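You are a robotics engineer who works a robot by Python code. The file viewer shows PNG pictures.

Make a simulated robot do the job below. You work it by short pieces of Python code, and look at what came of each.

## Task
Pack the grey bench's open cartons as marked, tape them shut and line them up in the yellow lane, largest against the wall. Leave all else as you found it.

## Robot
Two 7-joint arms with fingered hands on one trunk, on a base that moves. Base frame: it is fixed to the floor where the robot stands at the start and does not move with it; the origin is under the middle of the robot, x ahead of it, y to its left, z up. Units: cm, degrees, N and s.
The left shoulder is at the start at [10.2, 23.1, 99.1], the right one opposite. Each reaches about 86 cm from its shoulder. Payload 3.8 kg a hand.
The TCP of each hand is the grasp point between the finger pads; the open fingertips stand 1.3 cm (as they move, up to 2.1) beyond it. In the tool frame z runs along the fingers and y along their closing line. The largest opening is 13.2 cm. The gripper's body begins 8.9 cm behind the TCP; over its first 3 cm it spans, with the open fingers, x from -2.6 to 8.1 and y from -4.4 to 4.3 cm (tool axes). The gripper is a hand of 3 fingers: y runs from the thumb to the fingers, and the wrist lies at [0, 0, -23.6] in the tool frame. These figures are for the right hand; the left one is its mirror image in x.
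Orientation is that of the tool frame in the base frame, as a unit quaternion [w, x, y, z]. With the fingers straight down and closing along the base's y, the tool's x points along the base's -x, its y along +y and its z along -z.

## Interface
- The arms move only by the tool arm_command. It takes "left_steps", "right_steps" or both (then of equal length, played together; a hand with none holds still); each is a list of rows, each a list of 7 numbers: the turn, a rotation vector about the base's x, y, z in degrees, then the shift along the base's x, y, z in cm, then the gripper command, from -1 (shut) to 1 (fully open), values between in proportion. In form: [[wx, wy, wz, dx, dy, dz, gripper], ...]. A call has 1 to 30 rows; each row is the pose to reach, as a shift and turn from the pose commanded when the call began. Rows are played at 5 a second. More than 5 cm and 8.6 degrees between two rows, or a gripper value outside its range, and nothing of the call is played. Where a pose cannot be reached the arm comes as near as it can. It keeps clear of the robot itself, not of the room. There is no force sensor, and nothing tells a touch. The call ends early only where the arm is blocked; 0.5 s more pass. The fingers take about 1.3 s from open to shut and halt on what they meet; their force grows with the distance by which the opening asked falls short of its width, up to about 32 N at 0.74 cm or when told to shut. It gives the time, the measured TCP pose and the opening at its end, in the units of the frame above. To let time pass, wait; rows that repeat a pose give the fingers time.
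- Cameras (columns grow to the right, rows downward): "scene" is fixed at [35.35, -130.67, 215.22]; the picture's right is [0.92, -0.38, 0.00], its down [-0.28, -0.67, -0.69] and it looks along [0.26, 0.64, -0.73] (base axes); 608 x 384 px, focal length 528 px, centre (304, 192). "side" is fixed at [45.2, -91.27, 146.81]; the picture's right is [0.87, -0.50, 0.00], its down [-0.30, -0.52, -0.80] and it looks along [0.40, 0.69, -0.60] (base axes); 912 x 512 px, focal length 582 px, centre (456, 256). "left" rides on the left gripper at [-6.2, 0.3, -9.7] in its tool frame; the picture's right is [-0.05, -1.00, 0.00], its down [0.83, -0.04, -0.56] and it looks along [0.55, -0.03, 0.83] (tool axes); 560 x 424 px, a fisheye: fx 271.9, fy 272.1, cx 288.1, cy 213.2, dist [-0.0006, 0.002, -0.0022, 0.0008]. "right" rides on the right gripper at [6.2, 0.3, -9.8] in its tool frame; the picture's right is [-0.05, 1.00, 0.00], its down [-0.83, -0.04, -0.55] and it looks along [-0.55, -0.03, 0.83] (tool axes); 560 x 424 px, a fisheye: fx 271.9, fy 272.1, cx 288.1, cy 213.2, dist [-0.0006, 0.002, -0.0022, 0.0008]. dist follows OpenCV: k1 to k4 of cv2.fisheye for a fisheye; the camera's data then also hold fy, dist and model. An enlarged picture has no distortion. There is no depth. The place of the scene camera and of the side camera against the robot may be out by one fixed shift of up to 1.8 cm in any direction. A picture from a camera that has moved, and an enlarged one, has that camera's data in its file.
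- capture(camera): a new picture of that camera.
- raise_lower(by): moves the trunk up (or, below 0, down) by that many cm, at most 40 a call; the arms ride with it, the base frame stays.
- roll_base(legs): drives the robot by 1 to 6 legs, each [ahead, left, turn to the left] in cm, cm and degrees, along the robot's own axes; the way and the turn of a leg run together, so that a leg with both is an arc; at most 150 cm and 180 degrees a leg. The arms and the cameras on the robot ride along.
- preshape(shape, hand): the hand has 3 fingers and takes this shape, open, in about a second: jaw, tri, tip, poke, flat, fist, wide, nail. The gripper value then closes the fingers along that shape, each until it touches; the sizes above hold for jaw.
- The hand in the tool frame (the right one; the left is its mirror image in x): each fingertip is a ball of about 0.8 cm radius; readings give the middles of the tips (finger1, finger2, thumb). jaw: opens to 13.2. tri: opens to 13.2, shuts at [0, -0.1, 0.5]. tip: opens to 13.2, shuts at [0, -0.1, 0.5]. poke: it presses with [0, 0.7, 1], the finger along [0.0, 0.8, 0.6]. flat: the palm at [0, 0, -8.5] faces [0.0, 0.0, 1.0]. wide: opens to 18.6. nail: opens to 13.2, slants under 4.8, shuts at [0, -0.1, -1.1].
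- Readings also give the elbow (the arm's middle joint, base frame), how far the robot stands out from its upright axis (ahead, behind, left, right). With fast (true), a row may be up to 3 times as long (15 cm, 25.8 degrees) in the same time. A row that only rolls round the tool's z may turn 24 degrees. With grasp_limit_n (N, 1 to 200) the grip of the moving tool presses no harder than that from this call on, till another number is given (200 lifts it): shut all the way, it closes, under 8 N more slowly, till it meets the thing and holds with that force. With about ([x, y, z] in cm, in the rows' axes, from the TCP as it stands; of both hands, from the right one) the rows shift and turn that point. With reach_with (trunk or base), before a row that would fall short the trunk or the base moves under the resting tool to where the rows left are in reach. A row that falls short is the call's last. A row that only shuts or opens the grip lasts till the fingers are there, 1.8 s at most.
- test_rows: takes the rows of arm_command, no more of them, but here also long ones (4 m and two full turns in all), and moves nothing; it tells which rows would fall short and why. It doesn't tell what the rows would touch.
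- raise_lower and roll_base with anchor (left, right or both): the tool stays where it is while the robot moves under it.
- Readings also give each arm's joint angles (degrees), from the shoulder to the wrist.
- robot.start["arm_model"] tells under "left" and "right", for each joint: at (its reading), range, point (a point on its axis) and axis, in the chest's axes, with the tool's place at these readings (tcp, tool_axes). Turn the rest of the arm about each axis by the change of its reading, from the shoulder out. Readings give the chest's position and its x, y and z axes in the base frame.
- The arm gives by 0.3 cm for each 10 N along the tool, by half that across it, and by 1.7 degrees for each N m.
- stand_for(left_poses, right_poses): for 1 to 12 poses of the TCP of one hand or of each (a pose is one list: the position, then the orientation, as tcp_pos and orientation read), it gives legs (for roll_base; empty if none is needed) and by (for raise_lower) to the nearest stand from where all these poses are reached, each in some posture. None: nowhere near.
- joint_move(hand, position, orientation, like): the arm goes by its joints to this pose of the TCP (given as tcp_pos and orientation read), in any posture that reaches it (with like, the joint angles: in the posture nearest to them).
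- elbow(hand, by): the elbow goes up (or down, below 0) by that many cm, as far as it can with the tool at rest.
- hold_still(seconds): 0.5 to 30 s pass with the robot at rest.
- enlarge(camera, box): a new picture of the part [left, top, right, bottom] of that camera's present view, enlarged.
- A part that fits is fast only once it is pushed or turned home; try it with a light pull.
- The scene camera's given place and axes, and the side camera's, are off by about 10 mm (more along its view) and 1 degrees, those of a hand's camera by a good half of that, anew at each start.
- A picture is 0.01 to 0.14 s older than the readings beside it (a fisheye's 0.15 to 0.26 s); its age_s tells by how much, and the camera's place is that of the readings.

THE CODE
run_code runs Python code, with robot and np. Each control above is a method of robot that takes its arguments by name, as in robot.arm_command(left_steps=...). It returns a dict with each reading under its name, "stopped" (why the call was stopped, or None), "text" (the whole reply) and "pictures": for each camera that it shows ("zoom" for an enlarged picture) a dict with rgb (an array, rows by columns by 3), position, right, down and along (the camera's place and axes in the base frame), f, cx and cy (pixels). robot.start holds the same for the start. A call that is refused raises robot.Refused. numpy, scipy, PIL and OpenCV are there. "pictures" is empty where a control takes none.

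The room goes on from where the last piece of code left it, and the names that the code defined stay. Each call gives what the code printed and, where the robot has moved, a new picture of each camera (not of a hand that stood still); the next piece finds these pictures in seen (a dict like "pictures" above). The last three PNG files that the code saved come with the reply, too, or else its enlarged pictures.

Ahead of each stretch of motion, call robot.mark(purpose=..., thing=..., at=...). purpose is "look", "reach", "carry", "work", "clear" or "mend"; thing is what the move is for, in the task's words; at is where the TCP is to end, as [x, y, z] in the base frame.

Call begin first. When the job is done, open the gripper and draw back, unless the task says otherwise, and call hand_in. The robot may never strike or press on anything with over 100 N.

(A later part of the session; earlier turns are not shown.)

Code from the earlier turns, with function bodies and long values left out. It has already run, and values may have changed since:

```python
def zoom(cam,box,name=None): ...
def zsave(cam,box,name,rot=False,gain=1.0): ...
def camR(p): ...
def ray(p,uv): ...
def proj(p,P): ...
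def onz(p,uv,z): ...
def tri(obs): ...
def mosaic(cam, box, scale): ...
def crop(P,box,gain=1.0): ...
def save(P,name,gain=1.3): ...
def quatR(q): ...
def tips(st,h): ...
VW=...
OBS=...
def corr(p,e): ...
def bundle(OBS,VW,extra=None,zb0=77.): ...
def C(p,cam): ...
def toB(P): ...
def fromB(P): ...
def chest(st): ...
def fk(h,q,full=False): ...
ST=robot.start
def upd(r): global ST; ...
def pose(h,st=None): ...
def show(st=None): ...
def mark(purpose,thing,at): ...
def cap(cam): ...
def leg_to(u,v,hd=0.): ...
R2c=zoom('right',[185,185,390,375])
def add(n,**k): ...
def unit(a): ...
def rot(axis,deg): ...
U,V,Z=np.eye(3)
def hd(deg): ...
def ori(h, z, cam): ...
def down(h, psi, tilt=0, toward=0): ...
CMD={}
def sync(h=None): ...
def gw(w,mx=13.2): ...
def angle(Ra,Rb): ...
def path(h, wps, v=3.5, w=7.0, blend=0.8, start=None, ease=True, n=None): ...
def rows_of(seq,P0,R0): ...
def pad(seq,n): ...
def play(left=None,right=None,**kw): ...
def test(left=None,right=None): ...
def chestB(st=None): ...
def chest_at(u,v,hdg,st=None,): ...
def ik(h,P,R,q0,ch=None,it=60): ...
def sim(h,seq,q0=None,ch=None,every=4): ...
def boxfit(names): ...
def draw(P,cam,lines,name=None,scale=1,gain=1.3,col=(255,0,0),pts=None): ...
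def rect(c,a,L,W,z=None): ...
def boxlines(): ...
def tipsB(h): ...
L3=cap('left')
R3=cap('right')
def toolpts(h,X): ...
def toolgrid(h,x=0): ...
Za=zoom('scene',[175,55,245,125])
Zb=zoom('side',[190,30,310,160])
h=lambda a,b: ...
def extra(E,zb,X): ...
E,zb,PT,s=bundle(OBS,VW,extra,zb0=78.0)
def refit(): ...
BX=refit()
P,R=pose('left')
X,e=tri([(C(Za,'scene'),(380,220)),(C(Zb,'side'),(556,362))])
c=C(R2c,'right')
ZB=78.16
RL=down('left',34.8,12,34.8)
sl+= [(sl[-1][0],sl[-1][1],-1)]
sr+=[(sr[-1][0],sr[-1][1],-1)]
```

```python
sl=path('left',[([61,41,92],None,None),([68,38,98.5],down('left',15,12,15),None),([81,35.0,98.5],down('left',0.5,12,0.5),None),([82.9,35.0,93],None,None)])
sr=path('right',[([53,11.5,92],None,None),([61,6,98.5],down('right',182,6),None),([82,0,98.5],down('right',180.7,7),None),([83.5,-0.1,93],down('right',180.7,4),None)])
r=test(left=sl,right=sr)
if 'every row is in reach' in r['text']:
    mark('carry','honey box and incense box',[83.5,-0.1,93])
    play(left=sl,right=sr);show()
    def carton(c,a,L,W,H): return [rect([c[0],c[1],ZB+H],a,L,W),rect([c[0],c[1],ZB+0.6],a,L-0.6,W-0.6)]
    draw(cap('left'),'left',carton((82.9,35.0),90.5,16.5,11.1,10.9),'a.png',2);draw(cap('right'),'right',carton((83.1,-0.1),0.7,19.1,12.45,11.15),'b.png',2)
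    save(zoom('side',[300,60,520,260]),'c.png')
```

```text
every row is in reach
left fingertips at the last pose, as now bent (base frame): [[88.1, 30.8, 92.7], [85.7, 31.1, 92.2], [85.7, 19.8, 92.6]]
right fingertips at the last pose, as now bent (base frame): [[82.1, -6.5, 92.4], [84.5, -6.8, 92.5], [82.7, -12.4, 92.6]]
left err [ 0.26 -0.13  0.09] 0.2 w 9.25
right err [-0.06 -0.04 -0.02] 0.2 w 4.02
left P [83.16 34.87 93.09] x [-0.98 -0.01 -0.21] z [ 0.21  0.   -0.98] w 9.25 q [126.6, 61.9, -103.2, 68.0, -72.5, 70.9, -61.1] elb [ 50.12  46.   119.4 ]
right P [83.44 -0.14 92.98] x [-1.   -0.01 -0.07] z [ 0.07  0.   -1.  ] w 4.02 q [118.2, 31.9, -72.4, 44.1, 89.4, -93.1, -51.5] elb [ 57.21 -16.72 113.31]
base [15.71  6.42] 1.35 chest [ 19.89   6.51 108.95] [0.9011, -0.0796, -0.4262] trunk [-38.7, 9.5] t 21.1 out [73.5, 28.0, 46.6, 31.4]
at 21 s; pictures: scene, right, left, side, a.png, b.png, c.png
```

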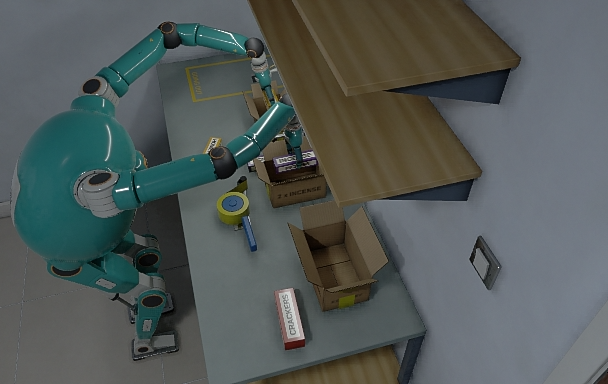

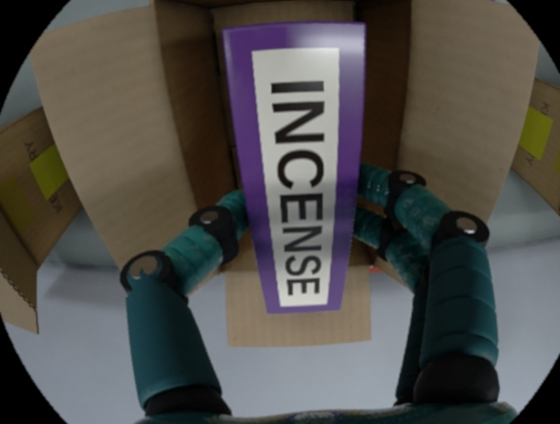

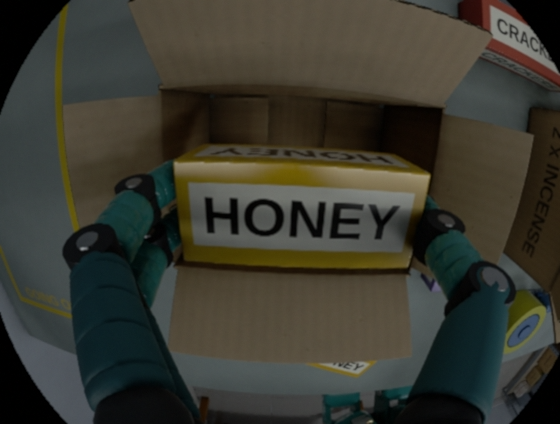

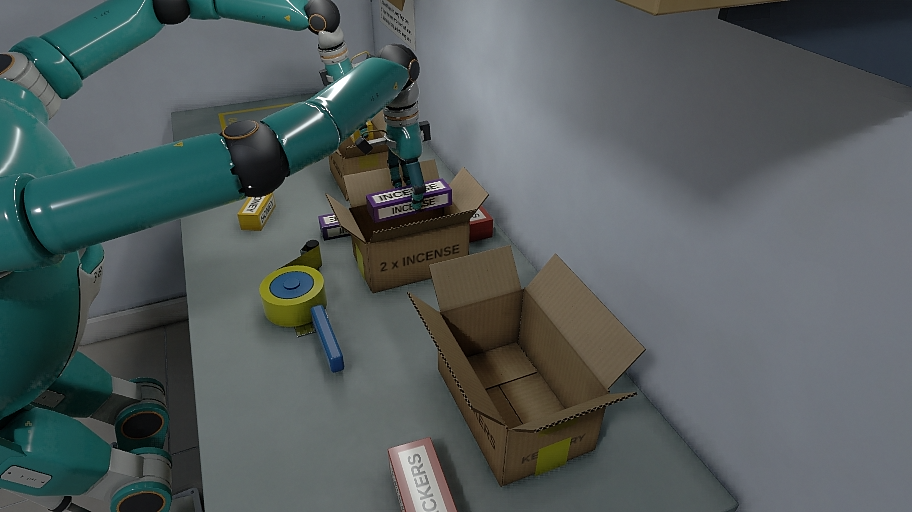

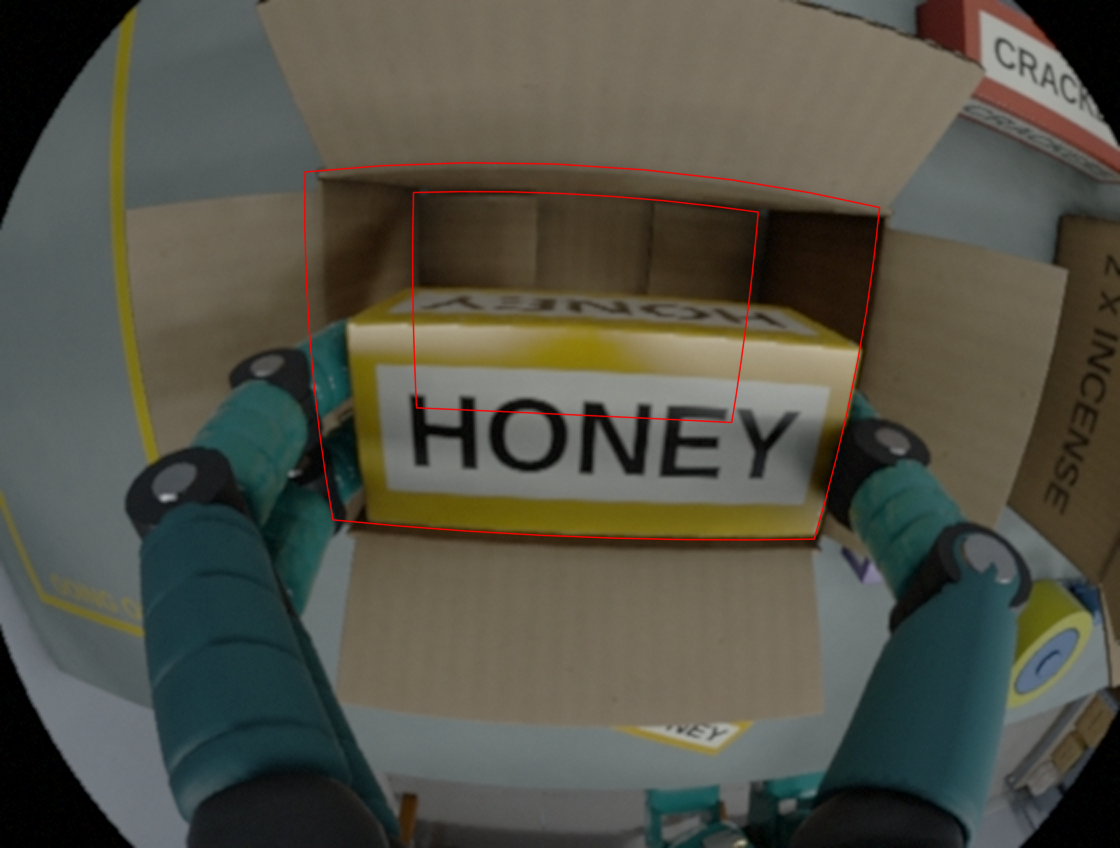

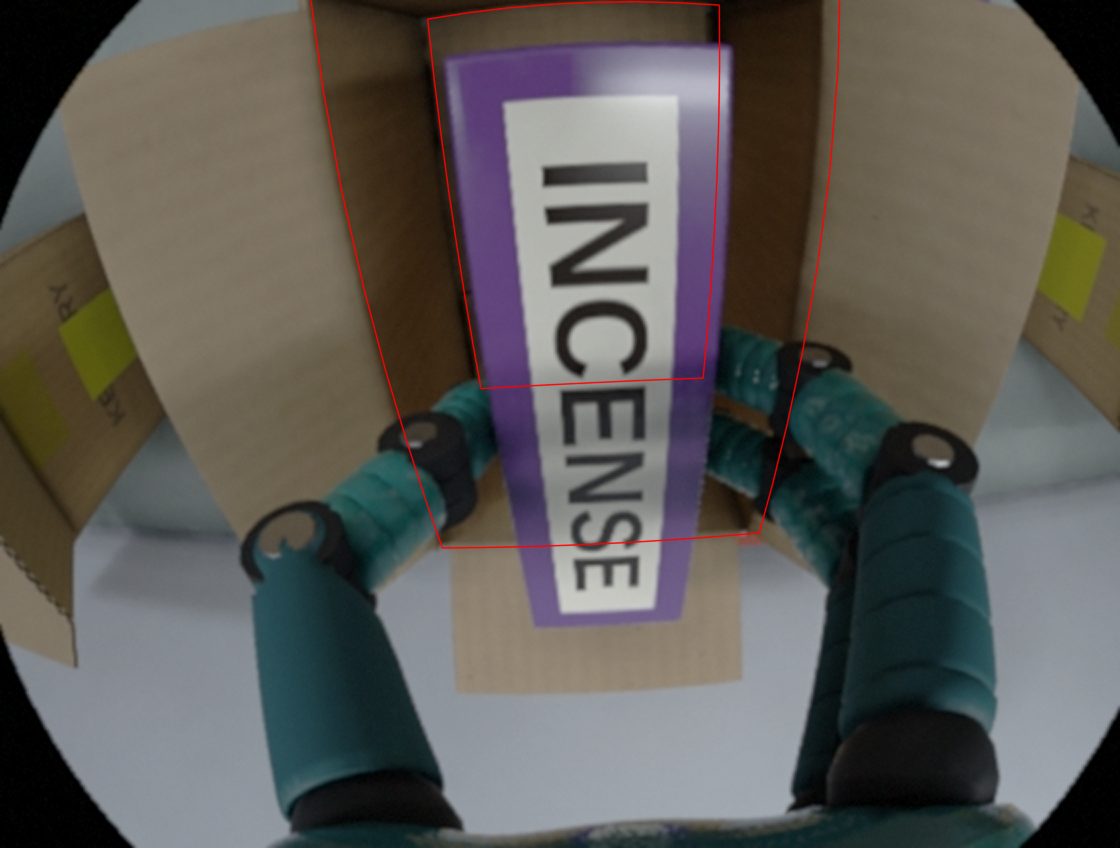

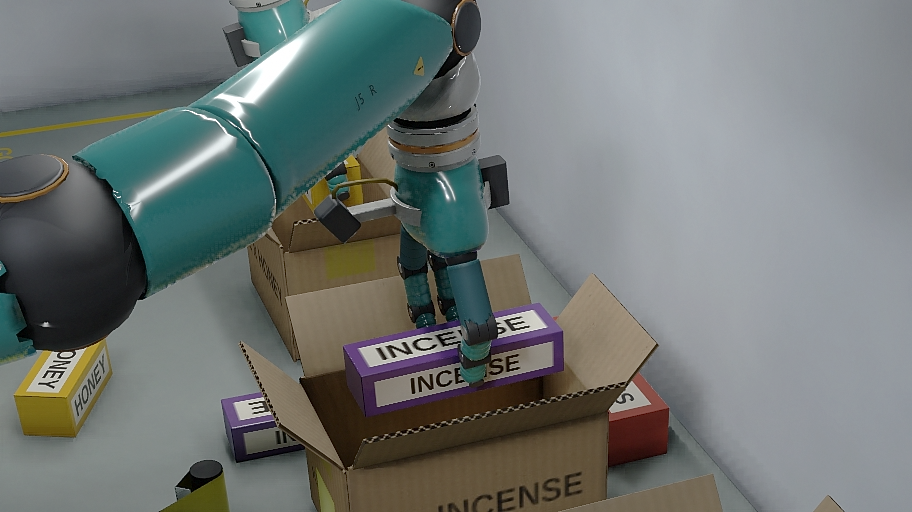

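```python
mark('carry','honey box and incense box',[83.6,-0.1,84])
sl=path('left',[([82.8,34.85,81.55],None,None)],v=2.5)
sr=path('right',[([83.6,-0.1,84],down('right',180.7,3),None)],n=len(sl))
play(left=sl,right=sr)
save(zoom('side',[340,130,480,250]),'c.png')
draw(cap('right'),'right',[],'b.png',2);
```

```text
left err [-0.11 -0.01  0.11] 0.2 w 9.25
right err [ 0.01 -0.05  1.42] 0.7 w 3.97
at 23 s; pictures: scene, right, left, side, c.png, b.png
```

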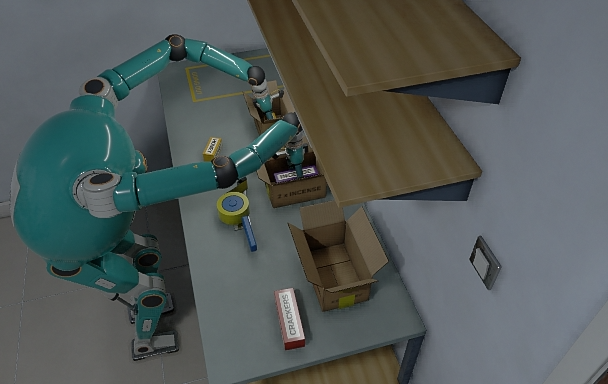

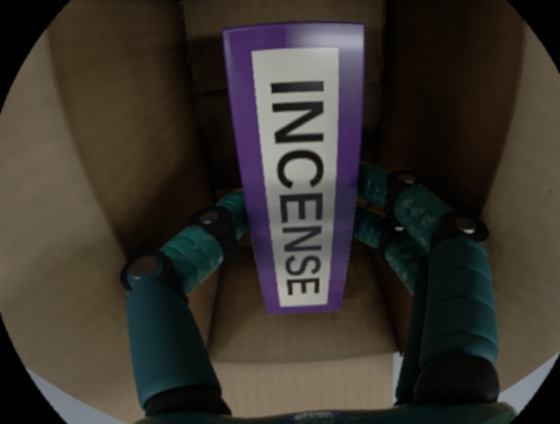

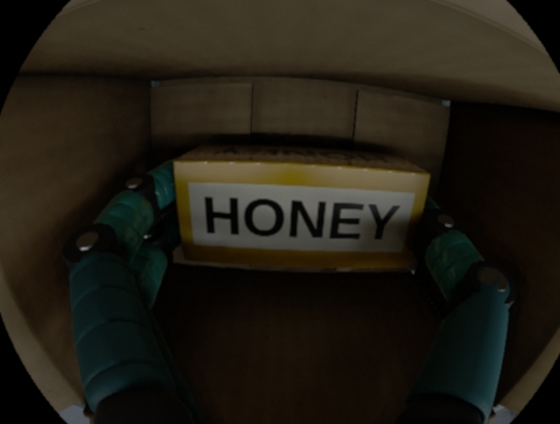

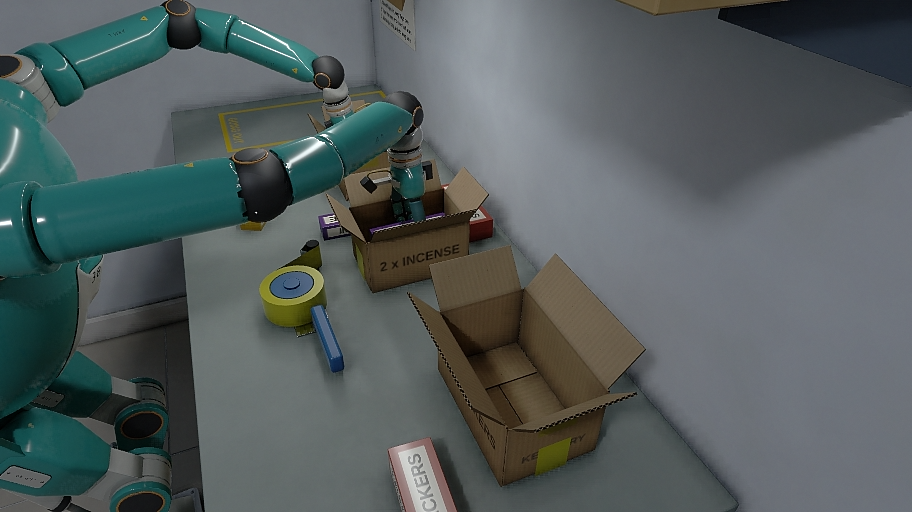

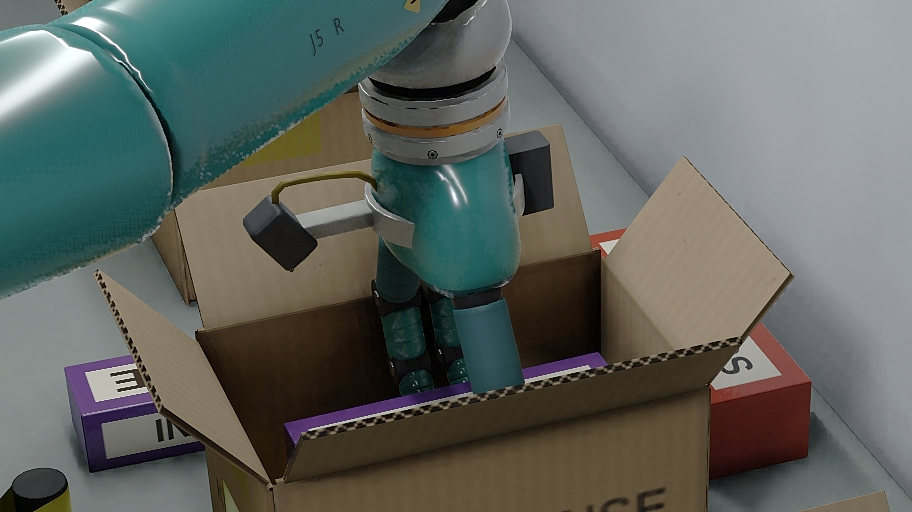

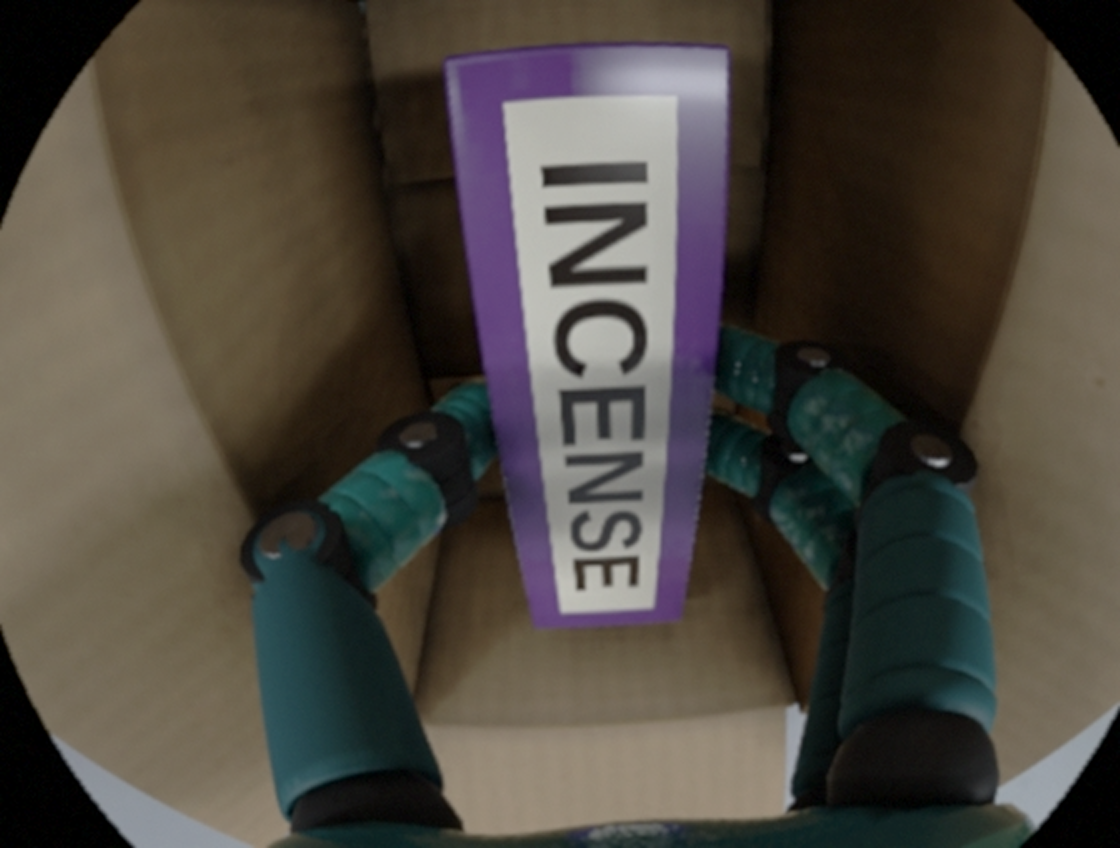

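```python
show()
R4=cap('right')
draw(R4,'right',carton((83.1,-0.1),0.7,19.1,12.45,11.15)+[rect([83.1,-0.1,89.3],0.7,18.5,11.85)],'b.png',2,pts=toolpts('right',[[0,-5.1,-5.25],[1.2,5.1,-5.25],[0,-6.1,-5.25],[1.2,6.1,-5.25]]))
Zc=zoom('side',[380,165,450,235]);draw(Zc,'side',carton((83.1,-0.1),0.7,19.1,12.45,11.15),'a.png',1,pts=toolpts('right',[[0,-5.1,-5.25],[1.2,5.1,-5.25],[-1.2,5.1,-5.25],[6.2,0,-9.8],[1.2,2.9,.5]]))
Zd=zoom('scene',[265,135,325,195]);draw(Zd,'scene',carton((83.1,-0.1),0.7,19.1,12.45,11.15),'c.png',2,pts=toolpts('right',[[0,-5.1,-5.25],[1.2,5.1,-5.25],[-1.2,5.1,-5.25],[6.2,0,-9.8],[1.2,2.9,.5]]));
```

```text
left P [82.69 34.84 81.66] x [-0.98 -0.01 -0.21] z [ 0.21  0.   -0.98] w 9.25 q [116.4, 58.5, -105.7, 68.8, -76.2, 58.7, -58.2] elb [ 51.82  45.72 114.23]
right P [83.61 -0.15 85.42] x [-1.   -0.01 -0.06] z [ 0.06  0.01 -1.  ] w 3.97 q [112.0, 30.1, -74.8, 43.1, 88.9, -86.3, -52.2] elb [ 57.16 -16.46 109.3 ]
base [15.71  6.42] 1.35 chest [ 19.42   6.4  108.9 ] [0.9022, -0.0797, -0.4238] trunk [-38.7, 9.5] t 23.4 out [73.2, 28.0, 46.4, 31.5]
at 23 s; pictures: b.png, a.png, c.png
```

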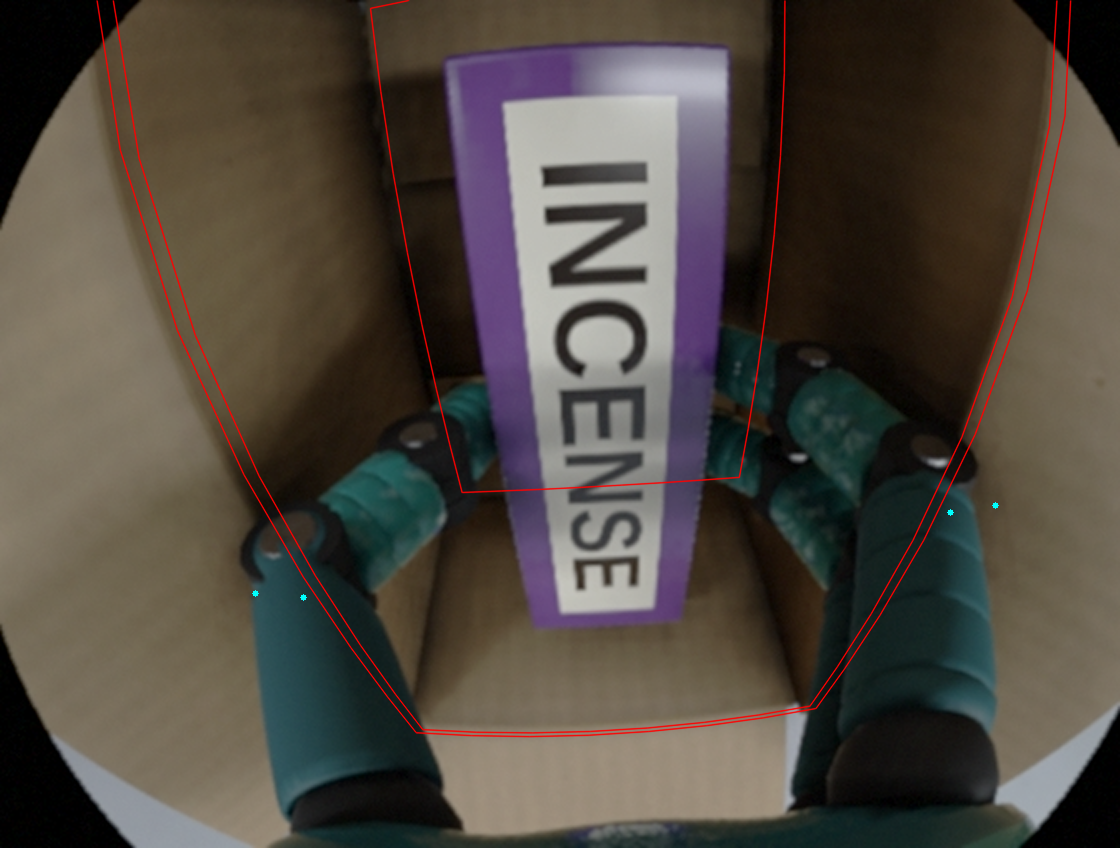

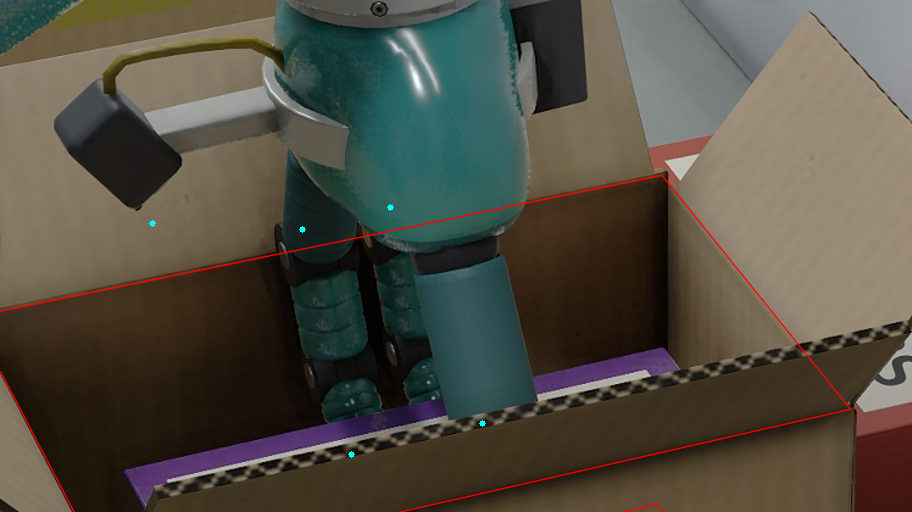

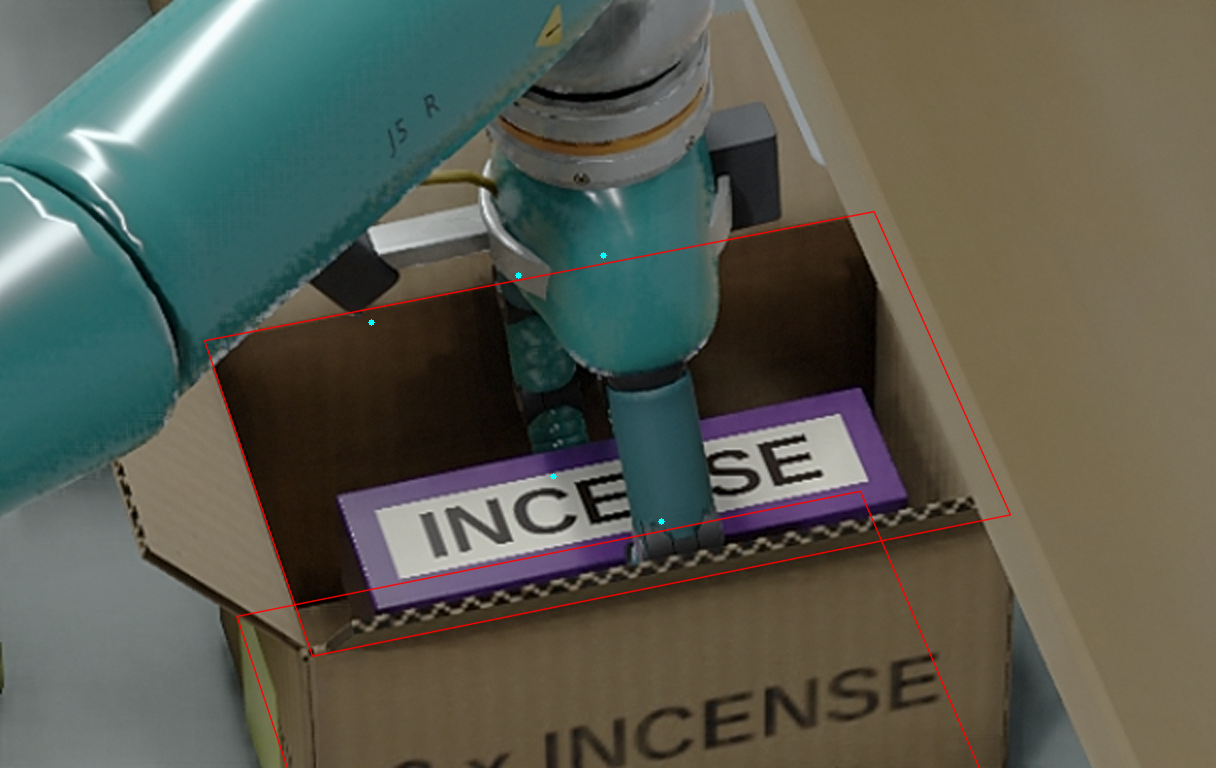

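```python
mark('mend','incense box',[83.6,2.1,83.9])
R0=down('right',180.7,3)
sr=path('right',[([83.6,0.8,86.8],None,None),([83.6,2.1,83.9],rot(hd(0.7),24)@R0,None)],v=1.5,w=4,blend=0.4)
P,R=CMD['left']
sl=[(P,R,gw(10.9))]*3+path('left',[([82.0,34.85,90],None,None),([80.5,34.5,97],None,None)],start=(P,R,gw(10.9)))
print(len(sl),len(sr),sr[-1][1][:,2])
play(left=sl,right=sr);show()
save(zoom('side',[340,130,480,250]),'c.png')
```

```text
9 10 [ 0.05  0.41 -0.91]
left err [-0.02 -0.14  0.02] 0.3 w 10.92
right err [-0.02 -0.09  0.3 ] 0.3 w 3.88
left P [80.48 34.36 97.02] x [-0.98 -0.01 -0.21] z [ 0.21  0.   -0.98] w 10.92 q [132.5, 65.8, -104.1, 74.9, -71.8, 74.2, -57.7] elb [ 48.52  47.07 121.68]
right P [83.58  2.01 84.2 ] x [-1.    0.01 -0.04] z [ 0.04  0.41 -0.91] w 3.88 q [103.1, 38.2, -64.5, 51.0, 99.5, -74.9, -57.0] elb [ 56.73 -22.33 106.06]
base [15.71  6.42] 1.35 chest [ 19.82   6.4  108.61] [0.9, -0.0794, -0.4287] trunk [-38.7, 9.5] t 26.3 out [71.6, 28.0, 47.9, 36.9]
at 26 s; pictures: scene, right, left, side, c.png
```

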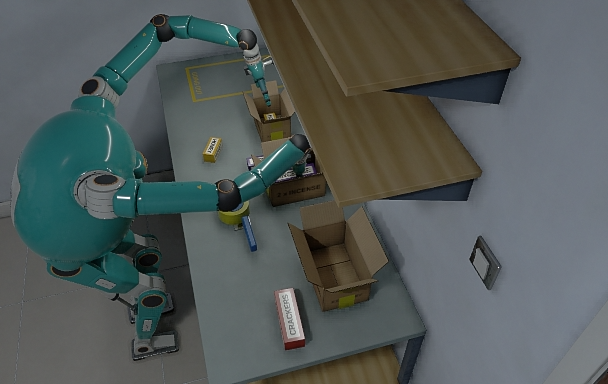

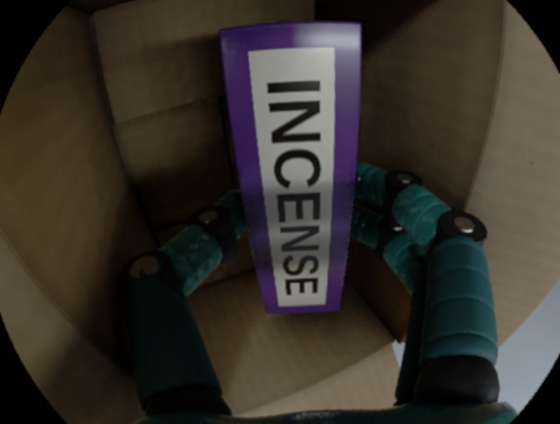

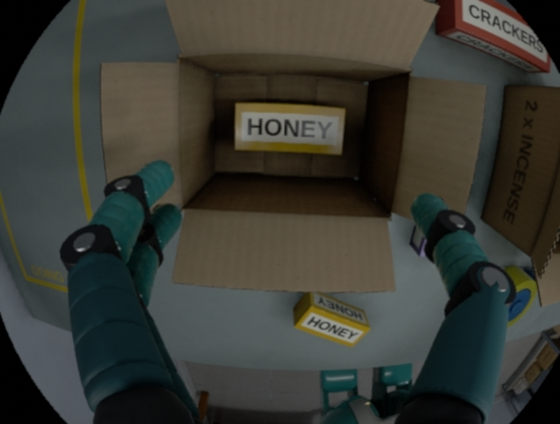

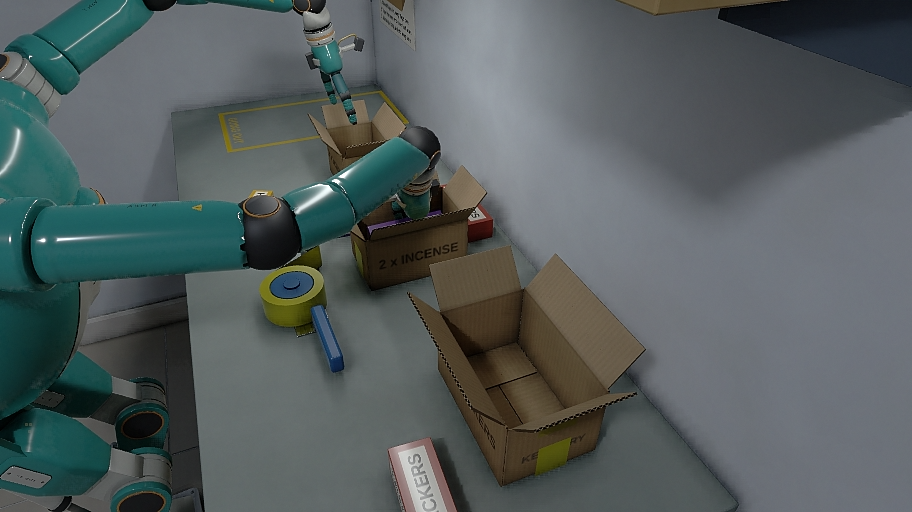

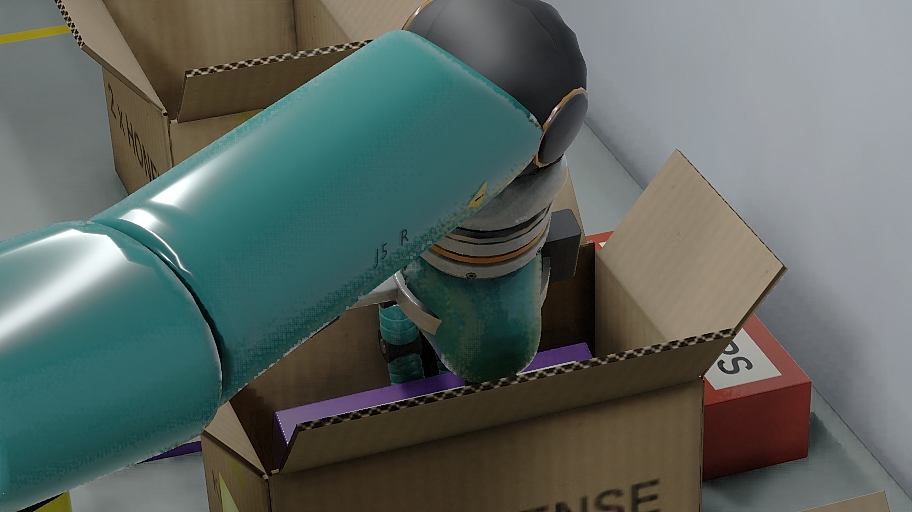

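```python
mark('clear','incense box',[80,2,97])
P,R=CMD['right'];P=P+[0,0,0.2]
sr=[(P,R,gw(w)) for w in (3.9,4.3,4.6,4.9,5.2,5.4,5.4)]
sr+=path('right',[([83.4,1.4,88],rot(hd(0.7),10)@R0,None),([81,1.5,97],down('right',180,7),None)],start=sr[-1],v=2.5)
RL=down('left',-26.15,12,-26.15)
sl=path('left',[([68,31,97],down('left',-12,12,-12),gw(12.4)),([57.2,27.65,88],RL,None),([57.82,27.35,80.9],None,None)])
print(len(sl),len(sr))
n=max(len(sl),len(sr));sl=pad(sl,n)+[(sl[-1][0],RL,-1)]
play(left=sl,right=sr);show()
```

```text
12 15
left err [ 0.22  0.25 -0.06] 0.2 w 9.13
right err [ 0.02 -0.06 -0.06] 0.4 w 4.45
left P [58.04 27.6  80.84] x [-0.88  0.43 -0.21] z [ 0.19 -0.09 -0.98] w 9.13 q [123.0, 80.1, -111.8, 133.2, -104.6, 54.4, -35.3] elb [ 43.64  54.09 117.96]
right P [81.02  1.44 96.94] x [-0.99 -0.   -0.12] z [ 0.12  0.   -0.99] w 4.45 q [121.7, 37.3, -73.2, 58.0, 91.5, -94.0, -41.3] elb [ 56.52 -19.27 115.96]
base [15.71  6.42] 1.35 chest [ 19.88   6.43 108.77] [0.8998, -0.0794, -0.4291] trunk [-38.7, 9.5] t 32.0 out [67.9, 28.0, 54.6, 33.2]
at 32 s; pictures: scene, right, left, side
```

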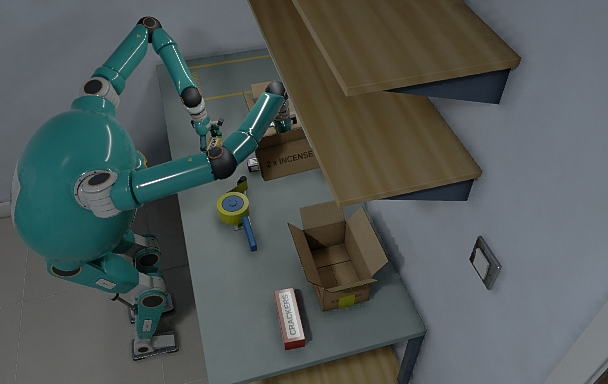

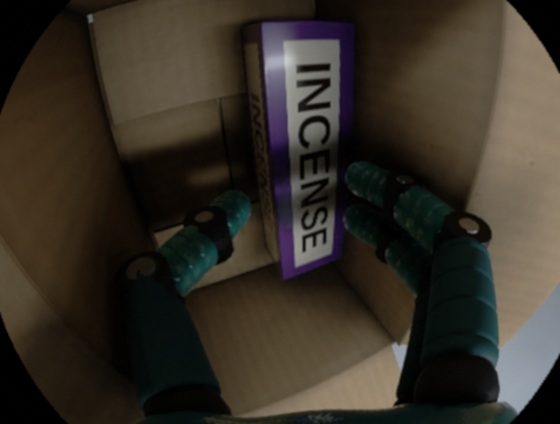

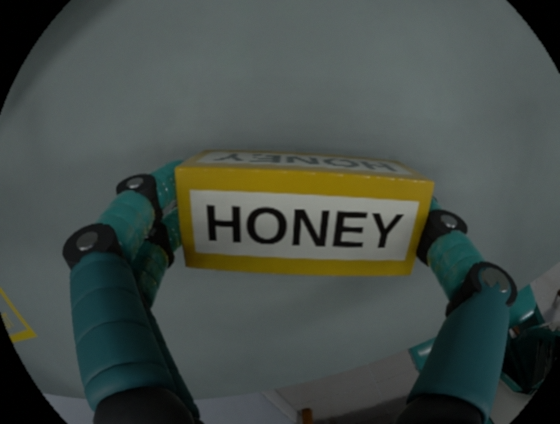

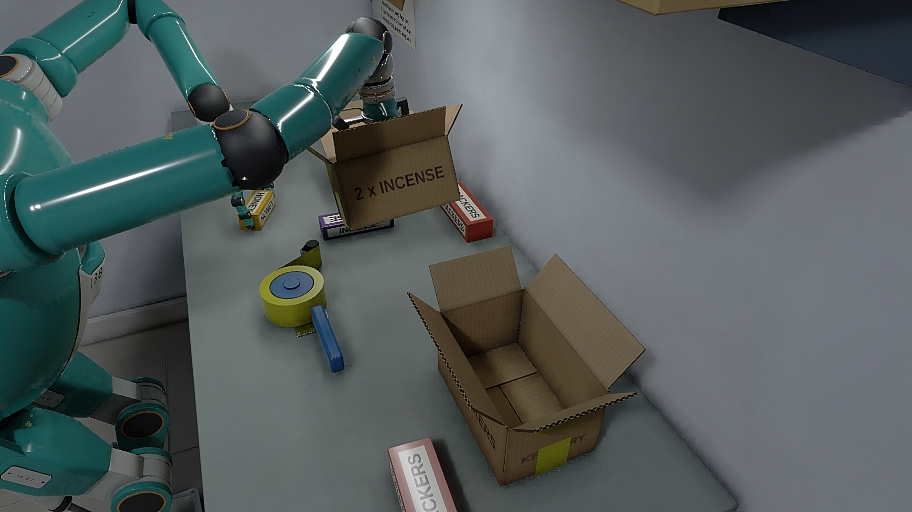

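```python
mark('mend','incense carton',[83.6,2.0,84.1])
R24=rot(hd(0.7),24)@R0
sr=path('right',[([83.2,1.8,89],R24,None),([83.6,2.0,84.15],None,None)],v=2.0,w=5)
sr+=[(sr[-1][0],R24,gw(1.0))]
play(right=sr);show()
save(zoom('side',[330,130,500,300]),'c.png')
```

```text
right err [-0.09 -0.09 -0.08] 0.4 w 1.62
left P [57.87 27.49 80.76] x [-0.88  0.43 -0.21] z [ 0.19 -0.09 -0.98] w 9.13 q [122.9, 80.2, -111.9, 133.3, -104.6, 54.4, -35.4] elb [ 43.59  54.04 118.3 ]
right P [83.51  1.91 84.07] x [-1.    0.01 -0.04] z [ 0.04  0.41 -0.91] w 1.62 q [102.5, 38.5, -64.0, 51.8, 99.2, -74.8, -56.8] elb [ 56.66 -22.72 105.85]
base [15.71  6.42] 1.35 chest [ 19.86   6.43 108.81] [0.9001, -0.0794, -0.4284] trunk [-38.7, 9.5] t 35.0 out [71.5, 28.0, 54.7, 37.2]
at 35 s; pictures: scene, right, side, c.png
```

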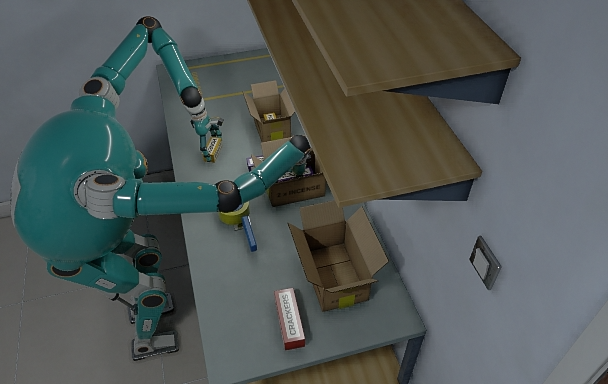

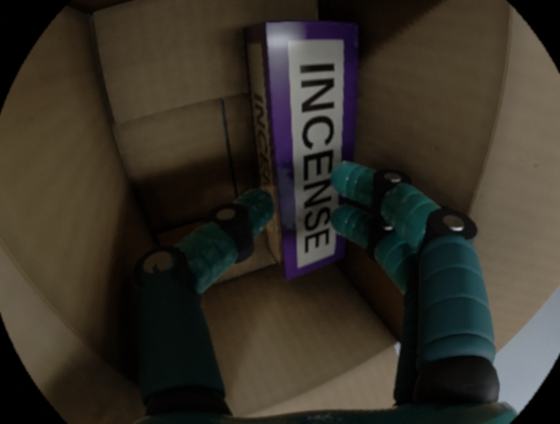

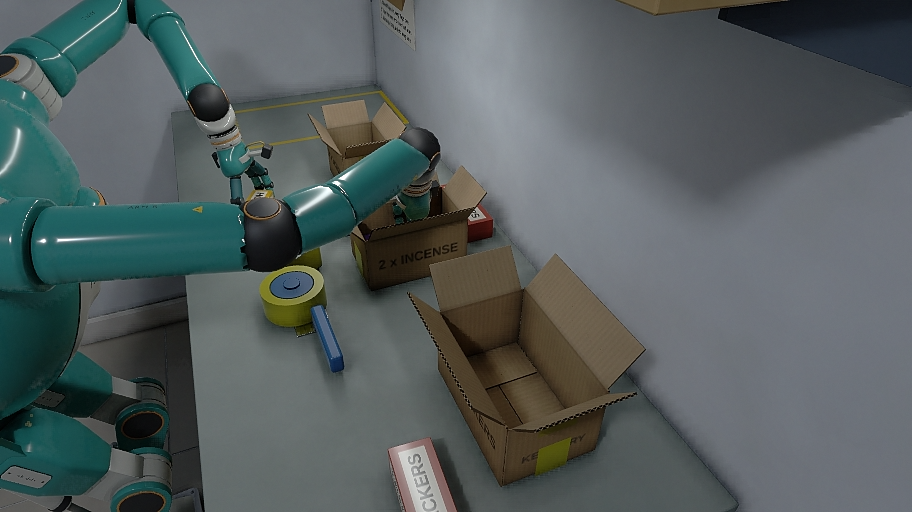

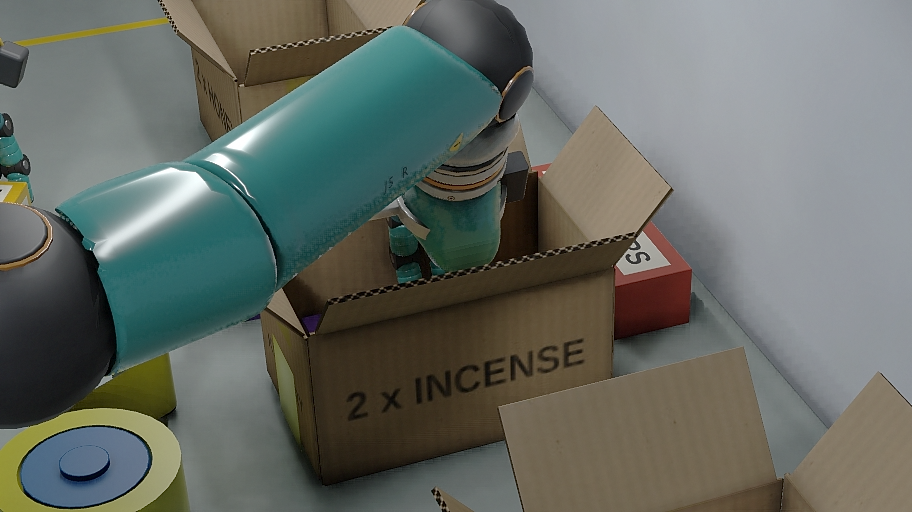

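```python
mark('carry','honey box',[82.8,34.95,85.2])
sr=path('right',[([83.5,2.1,89.5],None,None),([80,2.5,97],down('right',180,7),None)],v=2.5,w=6)
sl=path('left',[([59,28,92],None,None),([67,31,98.5],down('left',-12,12,-12),None),([81,35.0,98.5],down('left',1.0,12,1.0),None),([82.8,34.95,92],None,None),([82.8,34.95,85.2],None,None)])
play(left=sl,right=sr);show()
```

```text
left err [ 0.08 -0.1   0.18] 0.3 w 9.11
right err [ 0.09 -0.16 -0.16] 0.2 w 1.03
left P [82.88 34.85 85.38] x [-0.98 -0.02 -0.21] z [ 0.21  0.01 -0.98] w 9.11 q [120.2, 60.4, -105.2, 70.1, -75.2, 62.5, -57.8] elb [ 51.38  45.94 116.17]
right P [80.09  2.34 96.84] x [-0.99 -0.   -0.12] z [ 0.12  0.   -0.99] w 1.03 q [122.0, 36.8, -73.9, 59.3, 92.1, -93.8, -39.2] elb [ 56.79 -18.68 115.77]
base [15.71  6.42] 1.35 chest [ 19.82   6.36 108.85] [0.9011, -0.0795, -0.4264] trunk [-38.7, 9.5] t 38.6 out [73.3, 28.0, 46.7, 32.8]
at 39 s; pictures: scene, right, left, side
```

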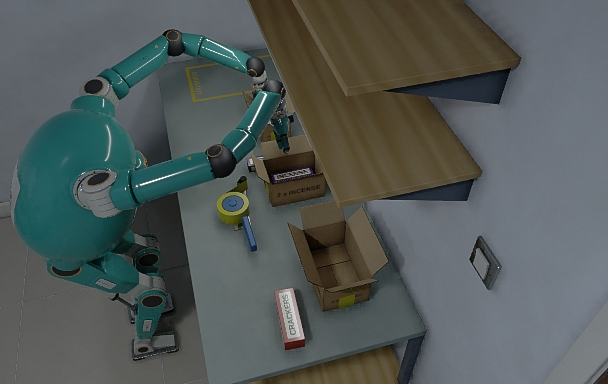

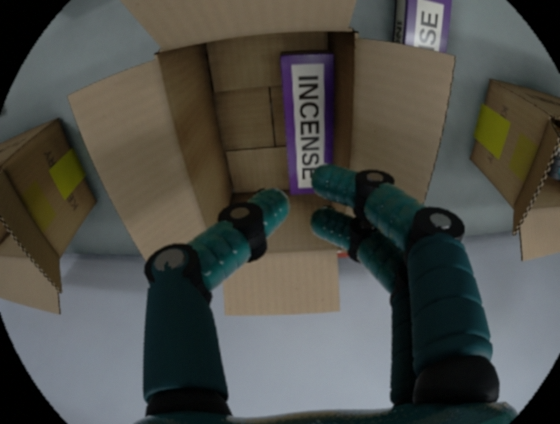

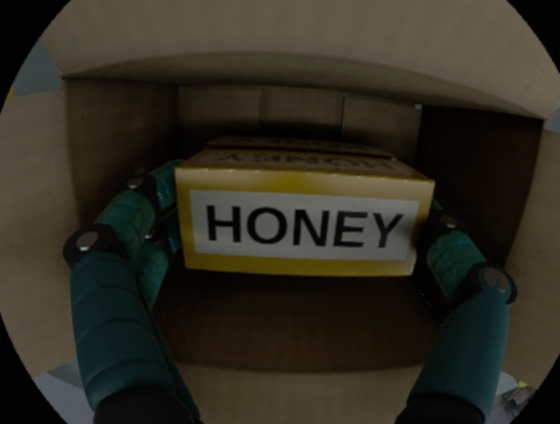

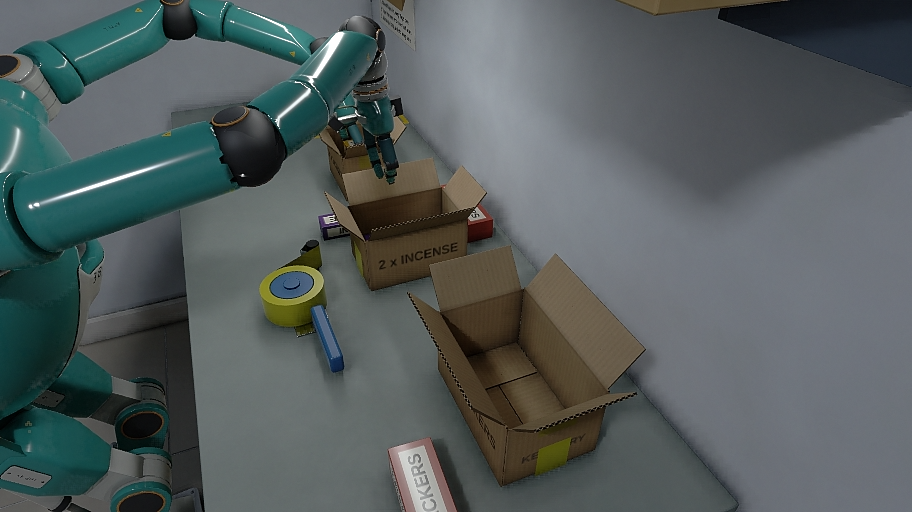

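```python
R5=cap('right')
def pz(P,cam,uvs,z): c=C(P,cam);return np.array([toB(onz(c,uv,z)) for uv in uvs])
Ra=zoom('right',[140,10,470,330]);save(Ra,'a.png',1.5)
print('rim',pz(R5,'right',[(158,52),(355,32),(338,252)],89.3))
print('flap',pz(R5,'right',[(455,56),(69,96)],94.0))
print('box',pz(R5,'right',[(281,55),(333,53),(290,194)],82.0))
def cartonfull(c,a,L,W,H,lean=40):
    c=np.array([c[0],c[1],ZB+H]);e,f=hd(a),hd(a+90);s,k=np.sin(np.radians(lean)),np.cos(np.radians(lean));F=W/2-0.15
    out=[rect(c,a,L,W),rect(c,a,L,W,ZB)]
    for sg in (1,-1):
        b=c+sg*f*(W/2-.15);d=(sg*f*s+Z*k)*F;out.append([b+e*(L/2-.3),b+e*(L/2-.3)+d,b-e*(L/2-.3)+d,b-e*(L/2-.3)])
        b=c+sg*e*(L/2-.15);d=(sg*e*s+Z*k)*F;out.append([b+f*(W/2-.55),b+f*(W/2-.55)+d,b-f*(W/2-.55)+d,b-f*(W/2-.55)])
    return out
Ls=cartonfull((83.1,0.55),0.9,19.1,12.45,11.15)+boxlines()[3:4]
draw(R5,'right',Ls,'b.png',2);draw(zoom('side',[310,140,500,300]),'side',Ls,'c.png');
```

```text
rim [[73.38 -5.96 89.3 ]
 [73.33  6.16 89.3 ]
 [92.57  6.05 89.3 ]]
flap [[73.63 10.18 94.  ]
 [73.89 -9.91 94.  ]]
box [[75.76  1.55 82.  ]
 [75.7   6.01 82.  ]
 [90.83  1.58 82.  ]]
at 39 s; pictures: a.png, b.png, c.png
```

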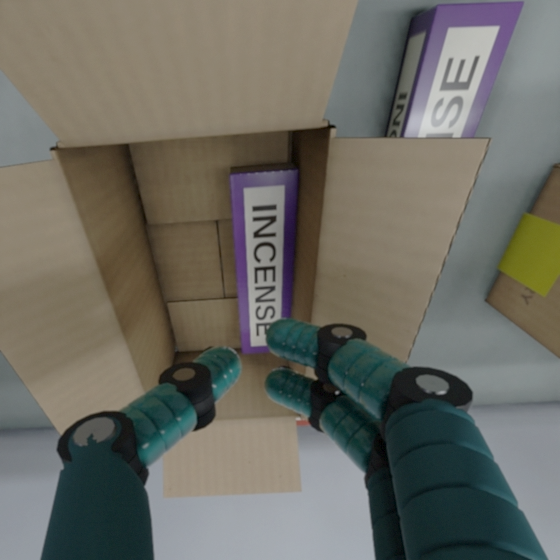

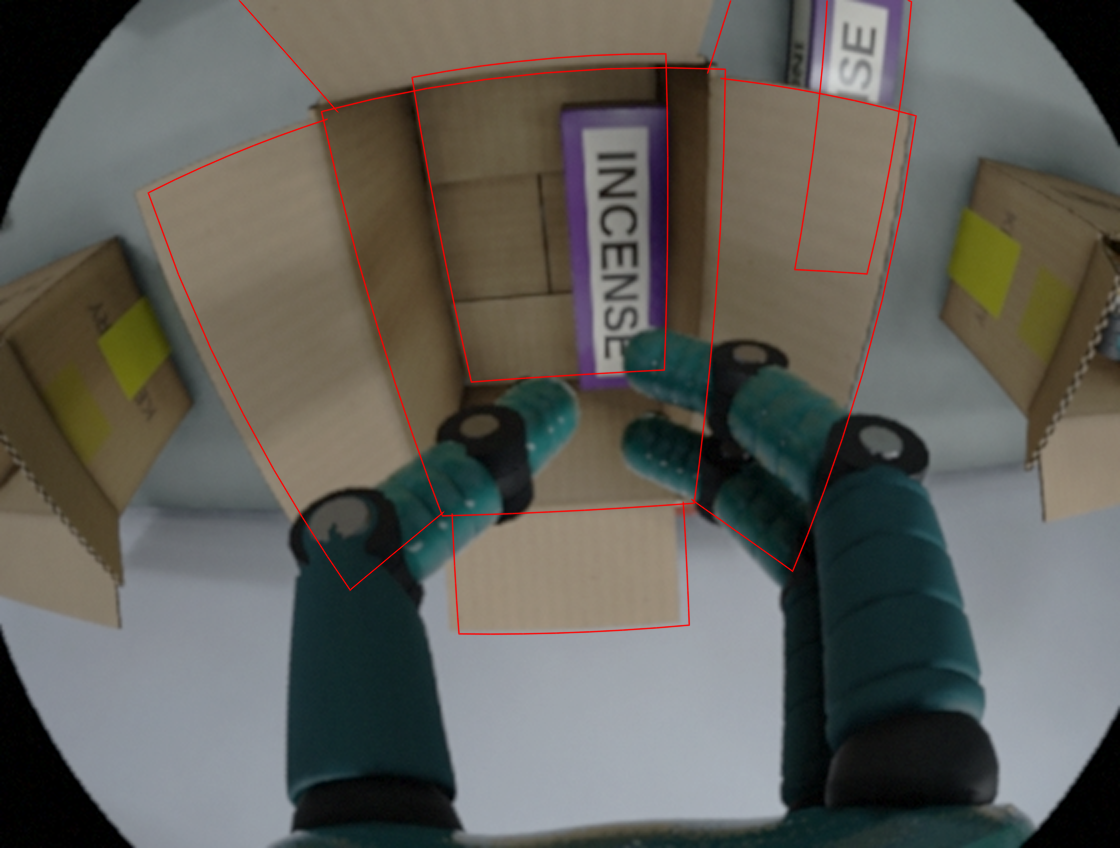

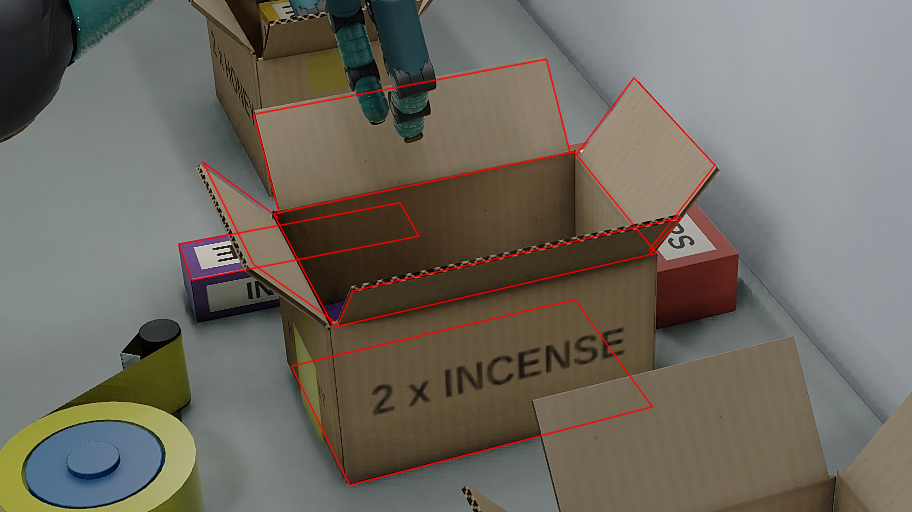

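```python
mark('reach','second incense box',[76.3,15.55,81.0])
P,R=CMD['left'];P=P+[0,0,0.1]
sl=[(P,R,gw(10.8))]*3+path('left',[([81.7,34.95,92],None,None),([79,36,98],None,None),([64,41,100],None,None)],start=(P,R,gw(10.8)))
RR=down('right',178.7,12,-1.3)
sr=path('right',[([67.5,12,97],RR,gw(6.6)),([68,15.6,88],None,None),([75.8,15.55,83],None,None),([76.3,15.55,81.05],None,None)],v=3)
print(len(sl),len(sr))
play(left=sl,right=sr);show()
draw(cap('right'),'right',boxlines()[3:4],'b.png',1,pts=tipsB('right'));
```

```text
13 14
left err [-0.09 -0.27 -0.04] 0.2 w 10.85
right err [-0.17 -0.31  0.07] 0.4 w 6.49
left P [63.91 40.73 99.96] x [-0.98 -0.02 -0.21] z [ 0.21  0.   -0.98] w 10.85 q [140.5, 97.4, -101.9, 113.2, -76.6, 81.8, -47.7] elb [ 34.85  57.99 121.6 ]
right P [76.13 15.24 81.12] x [-0.98  0.03 -0.2 ] z [ 0.2  -0.01 -0.98] w 6.49 q [112.9, 18.7, -80.3, 59.3, 79.5, -79.1, -21.0] elb [ 56.46 -10.31 107.38]
base [15.71  6.42] 1.35 chest [ 19.75   6.45 108.86] [0.9004, -0.0795, -0.4277] trunk [-38.7, 9.5] t 41.9 out [62.8, 28.0, 58.9, 30.6]
at 42 s; pictures: scene, right, left, side, b.png
```

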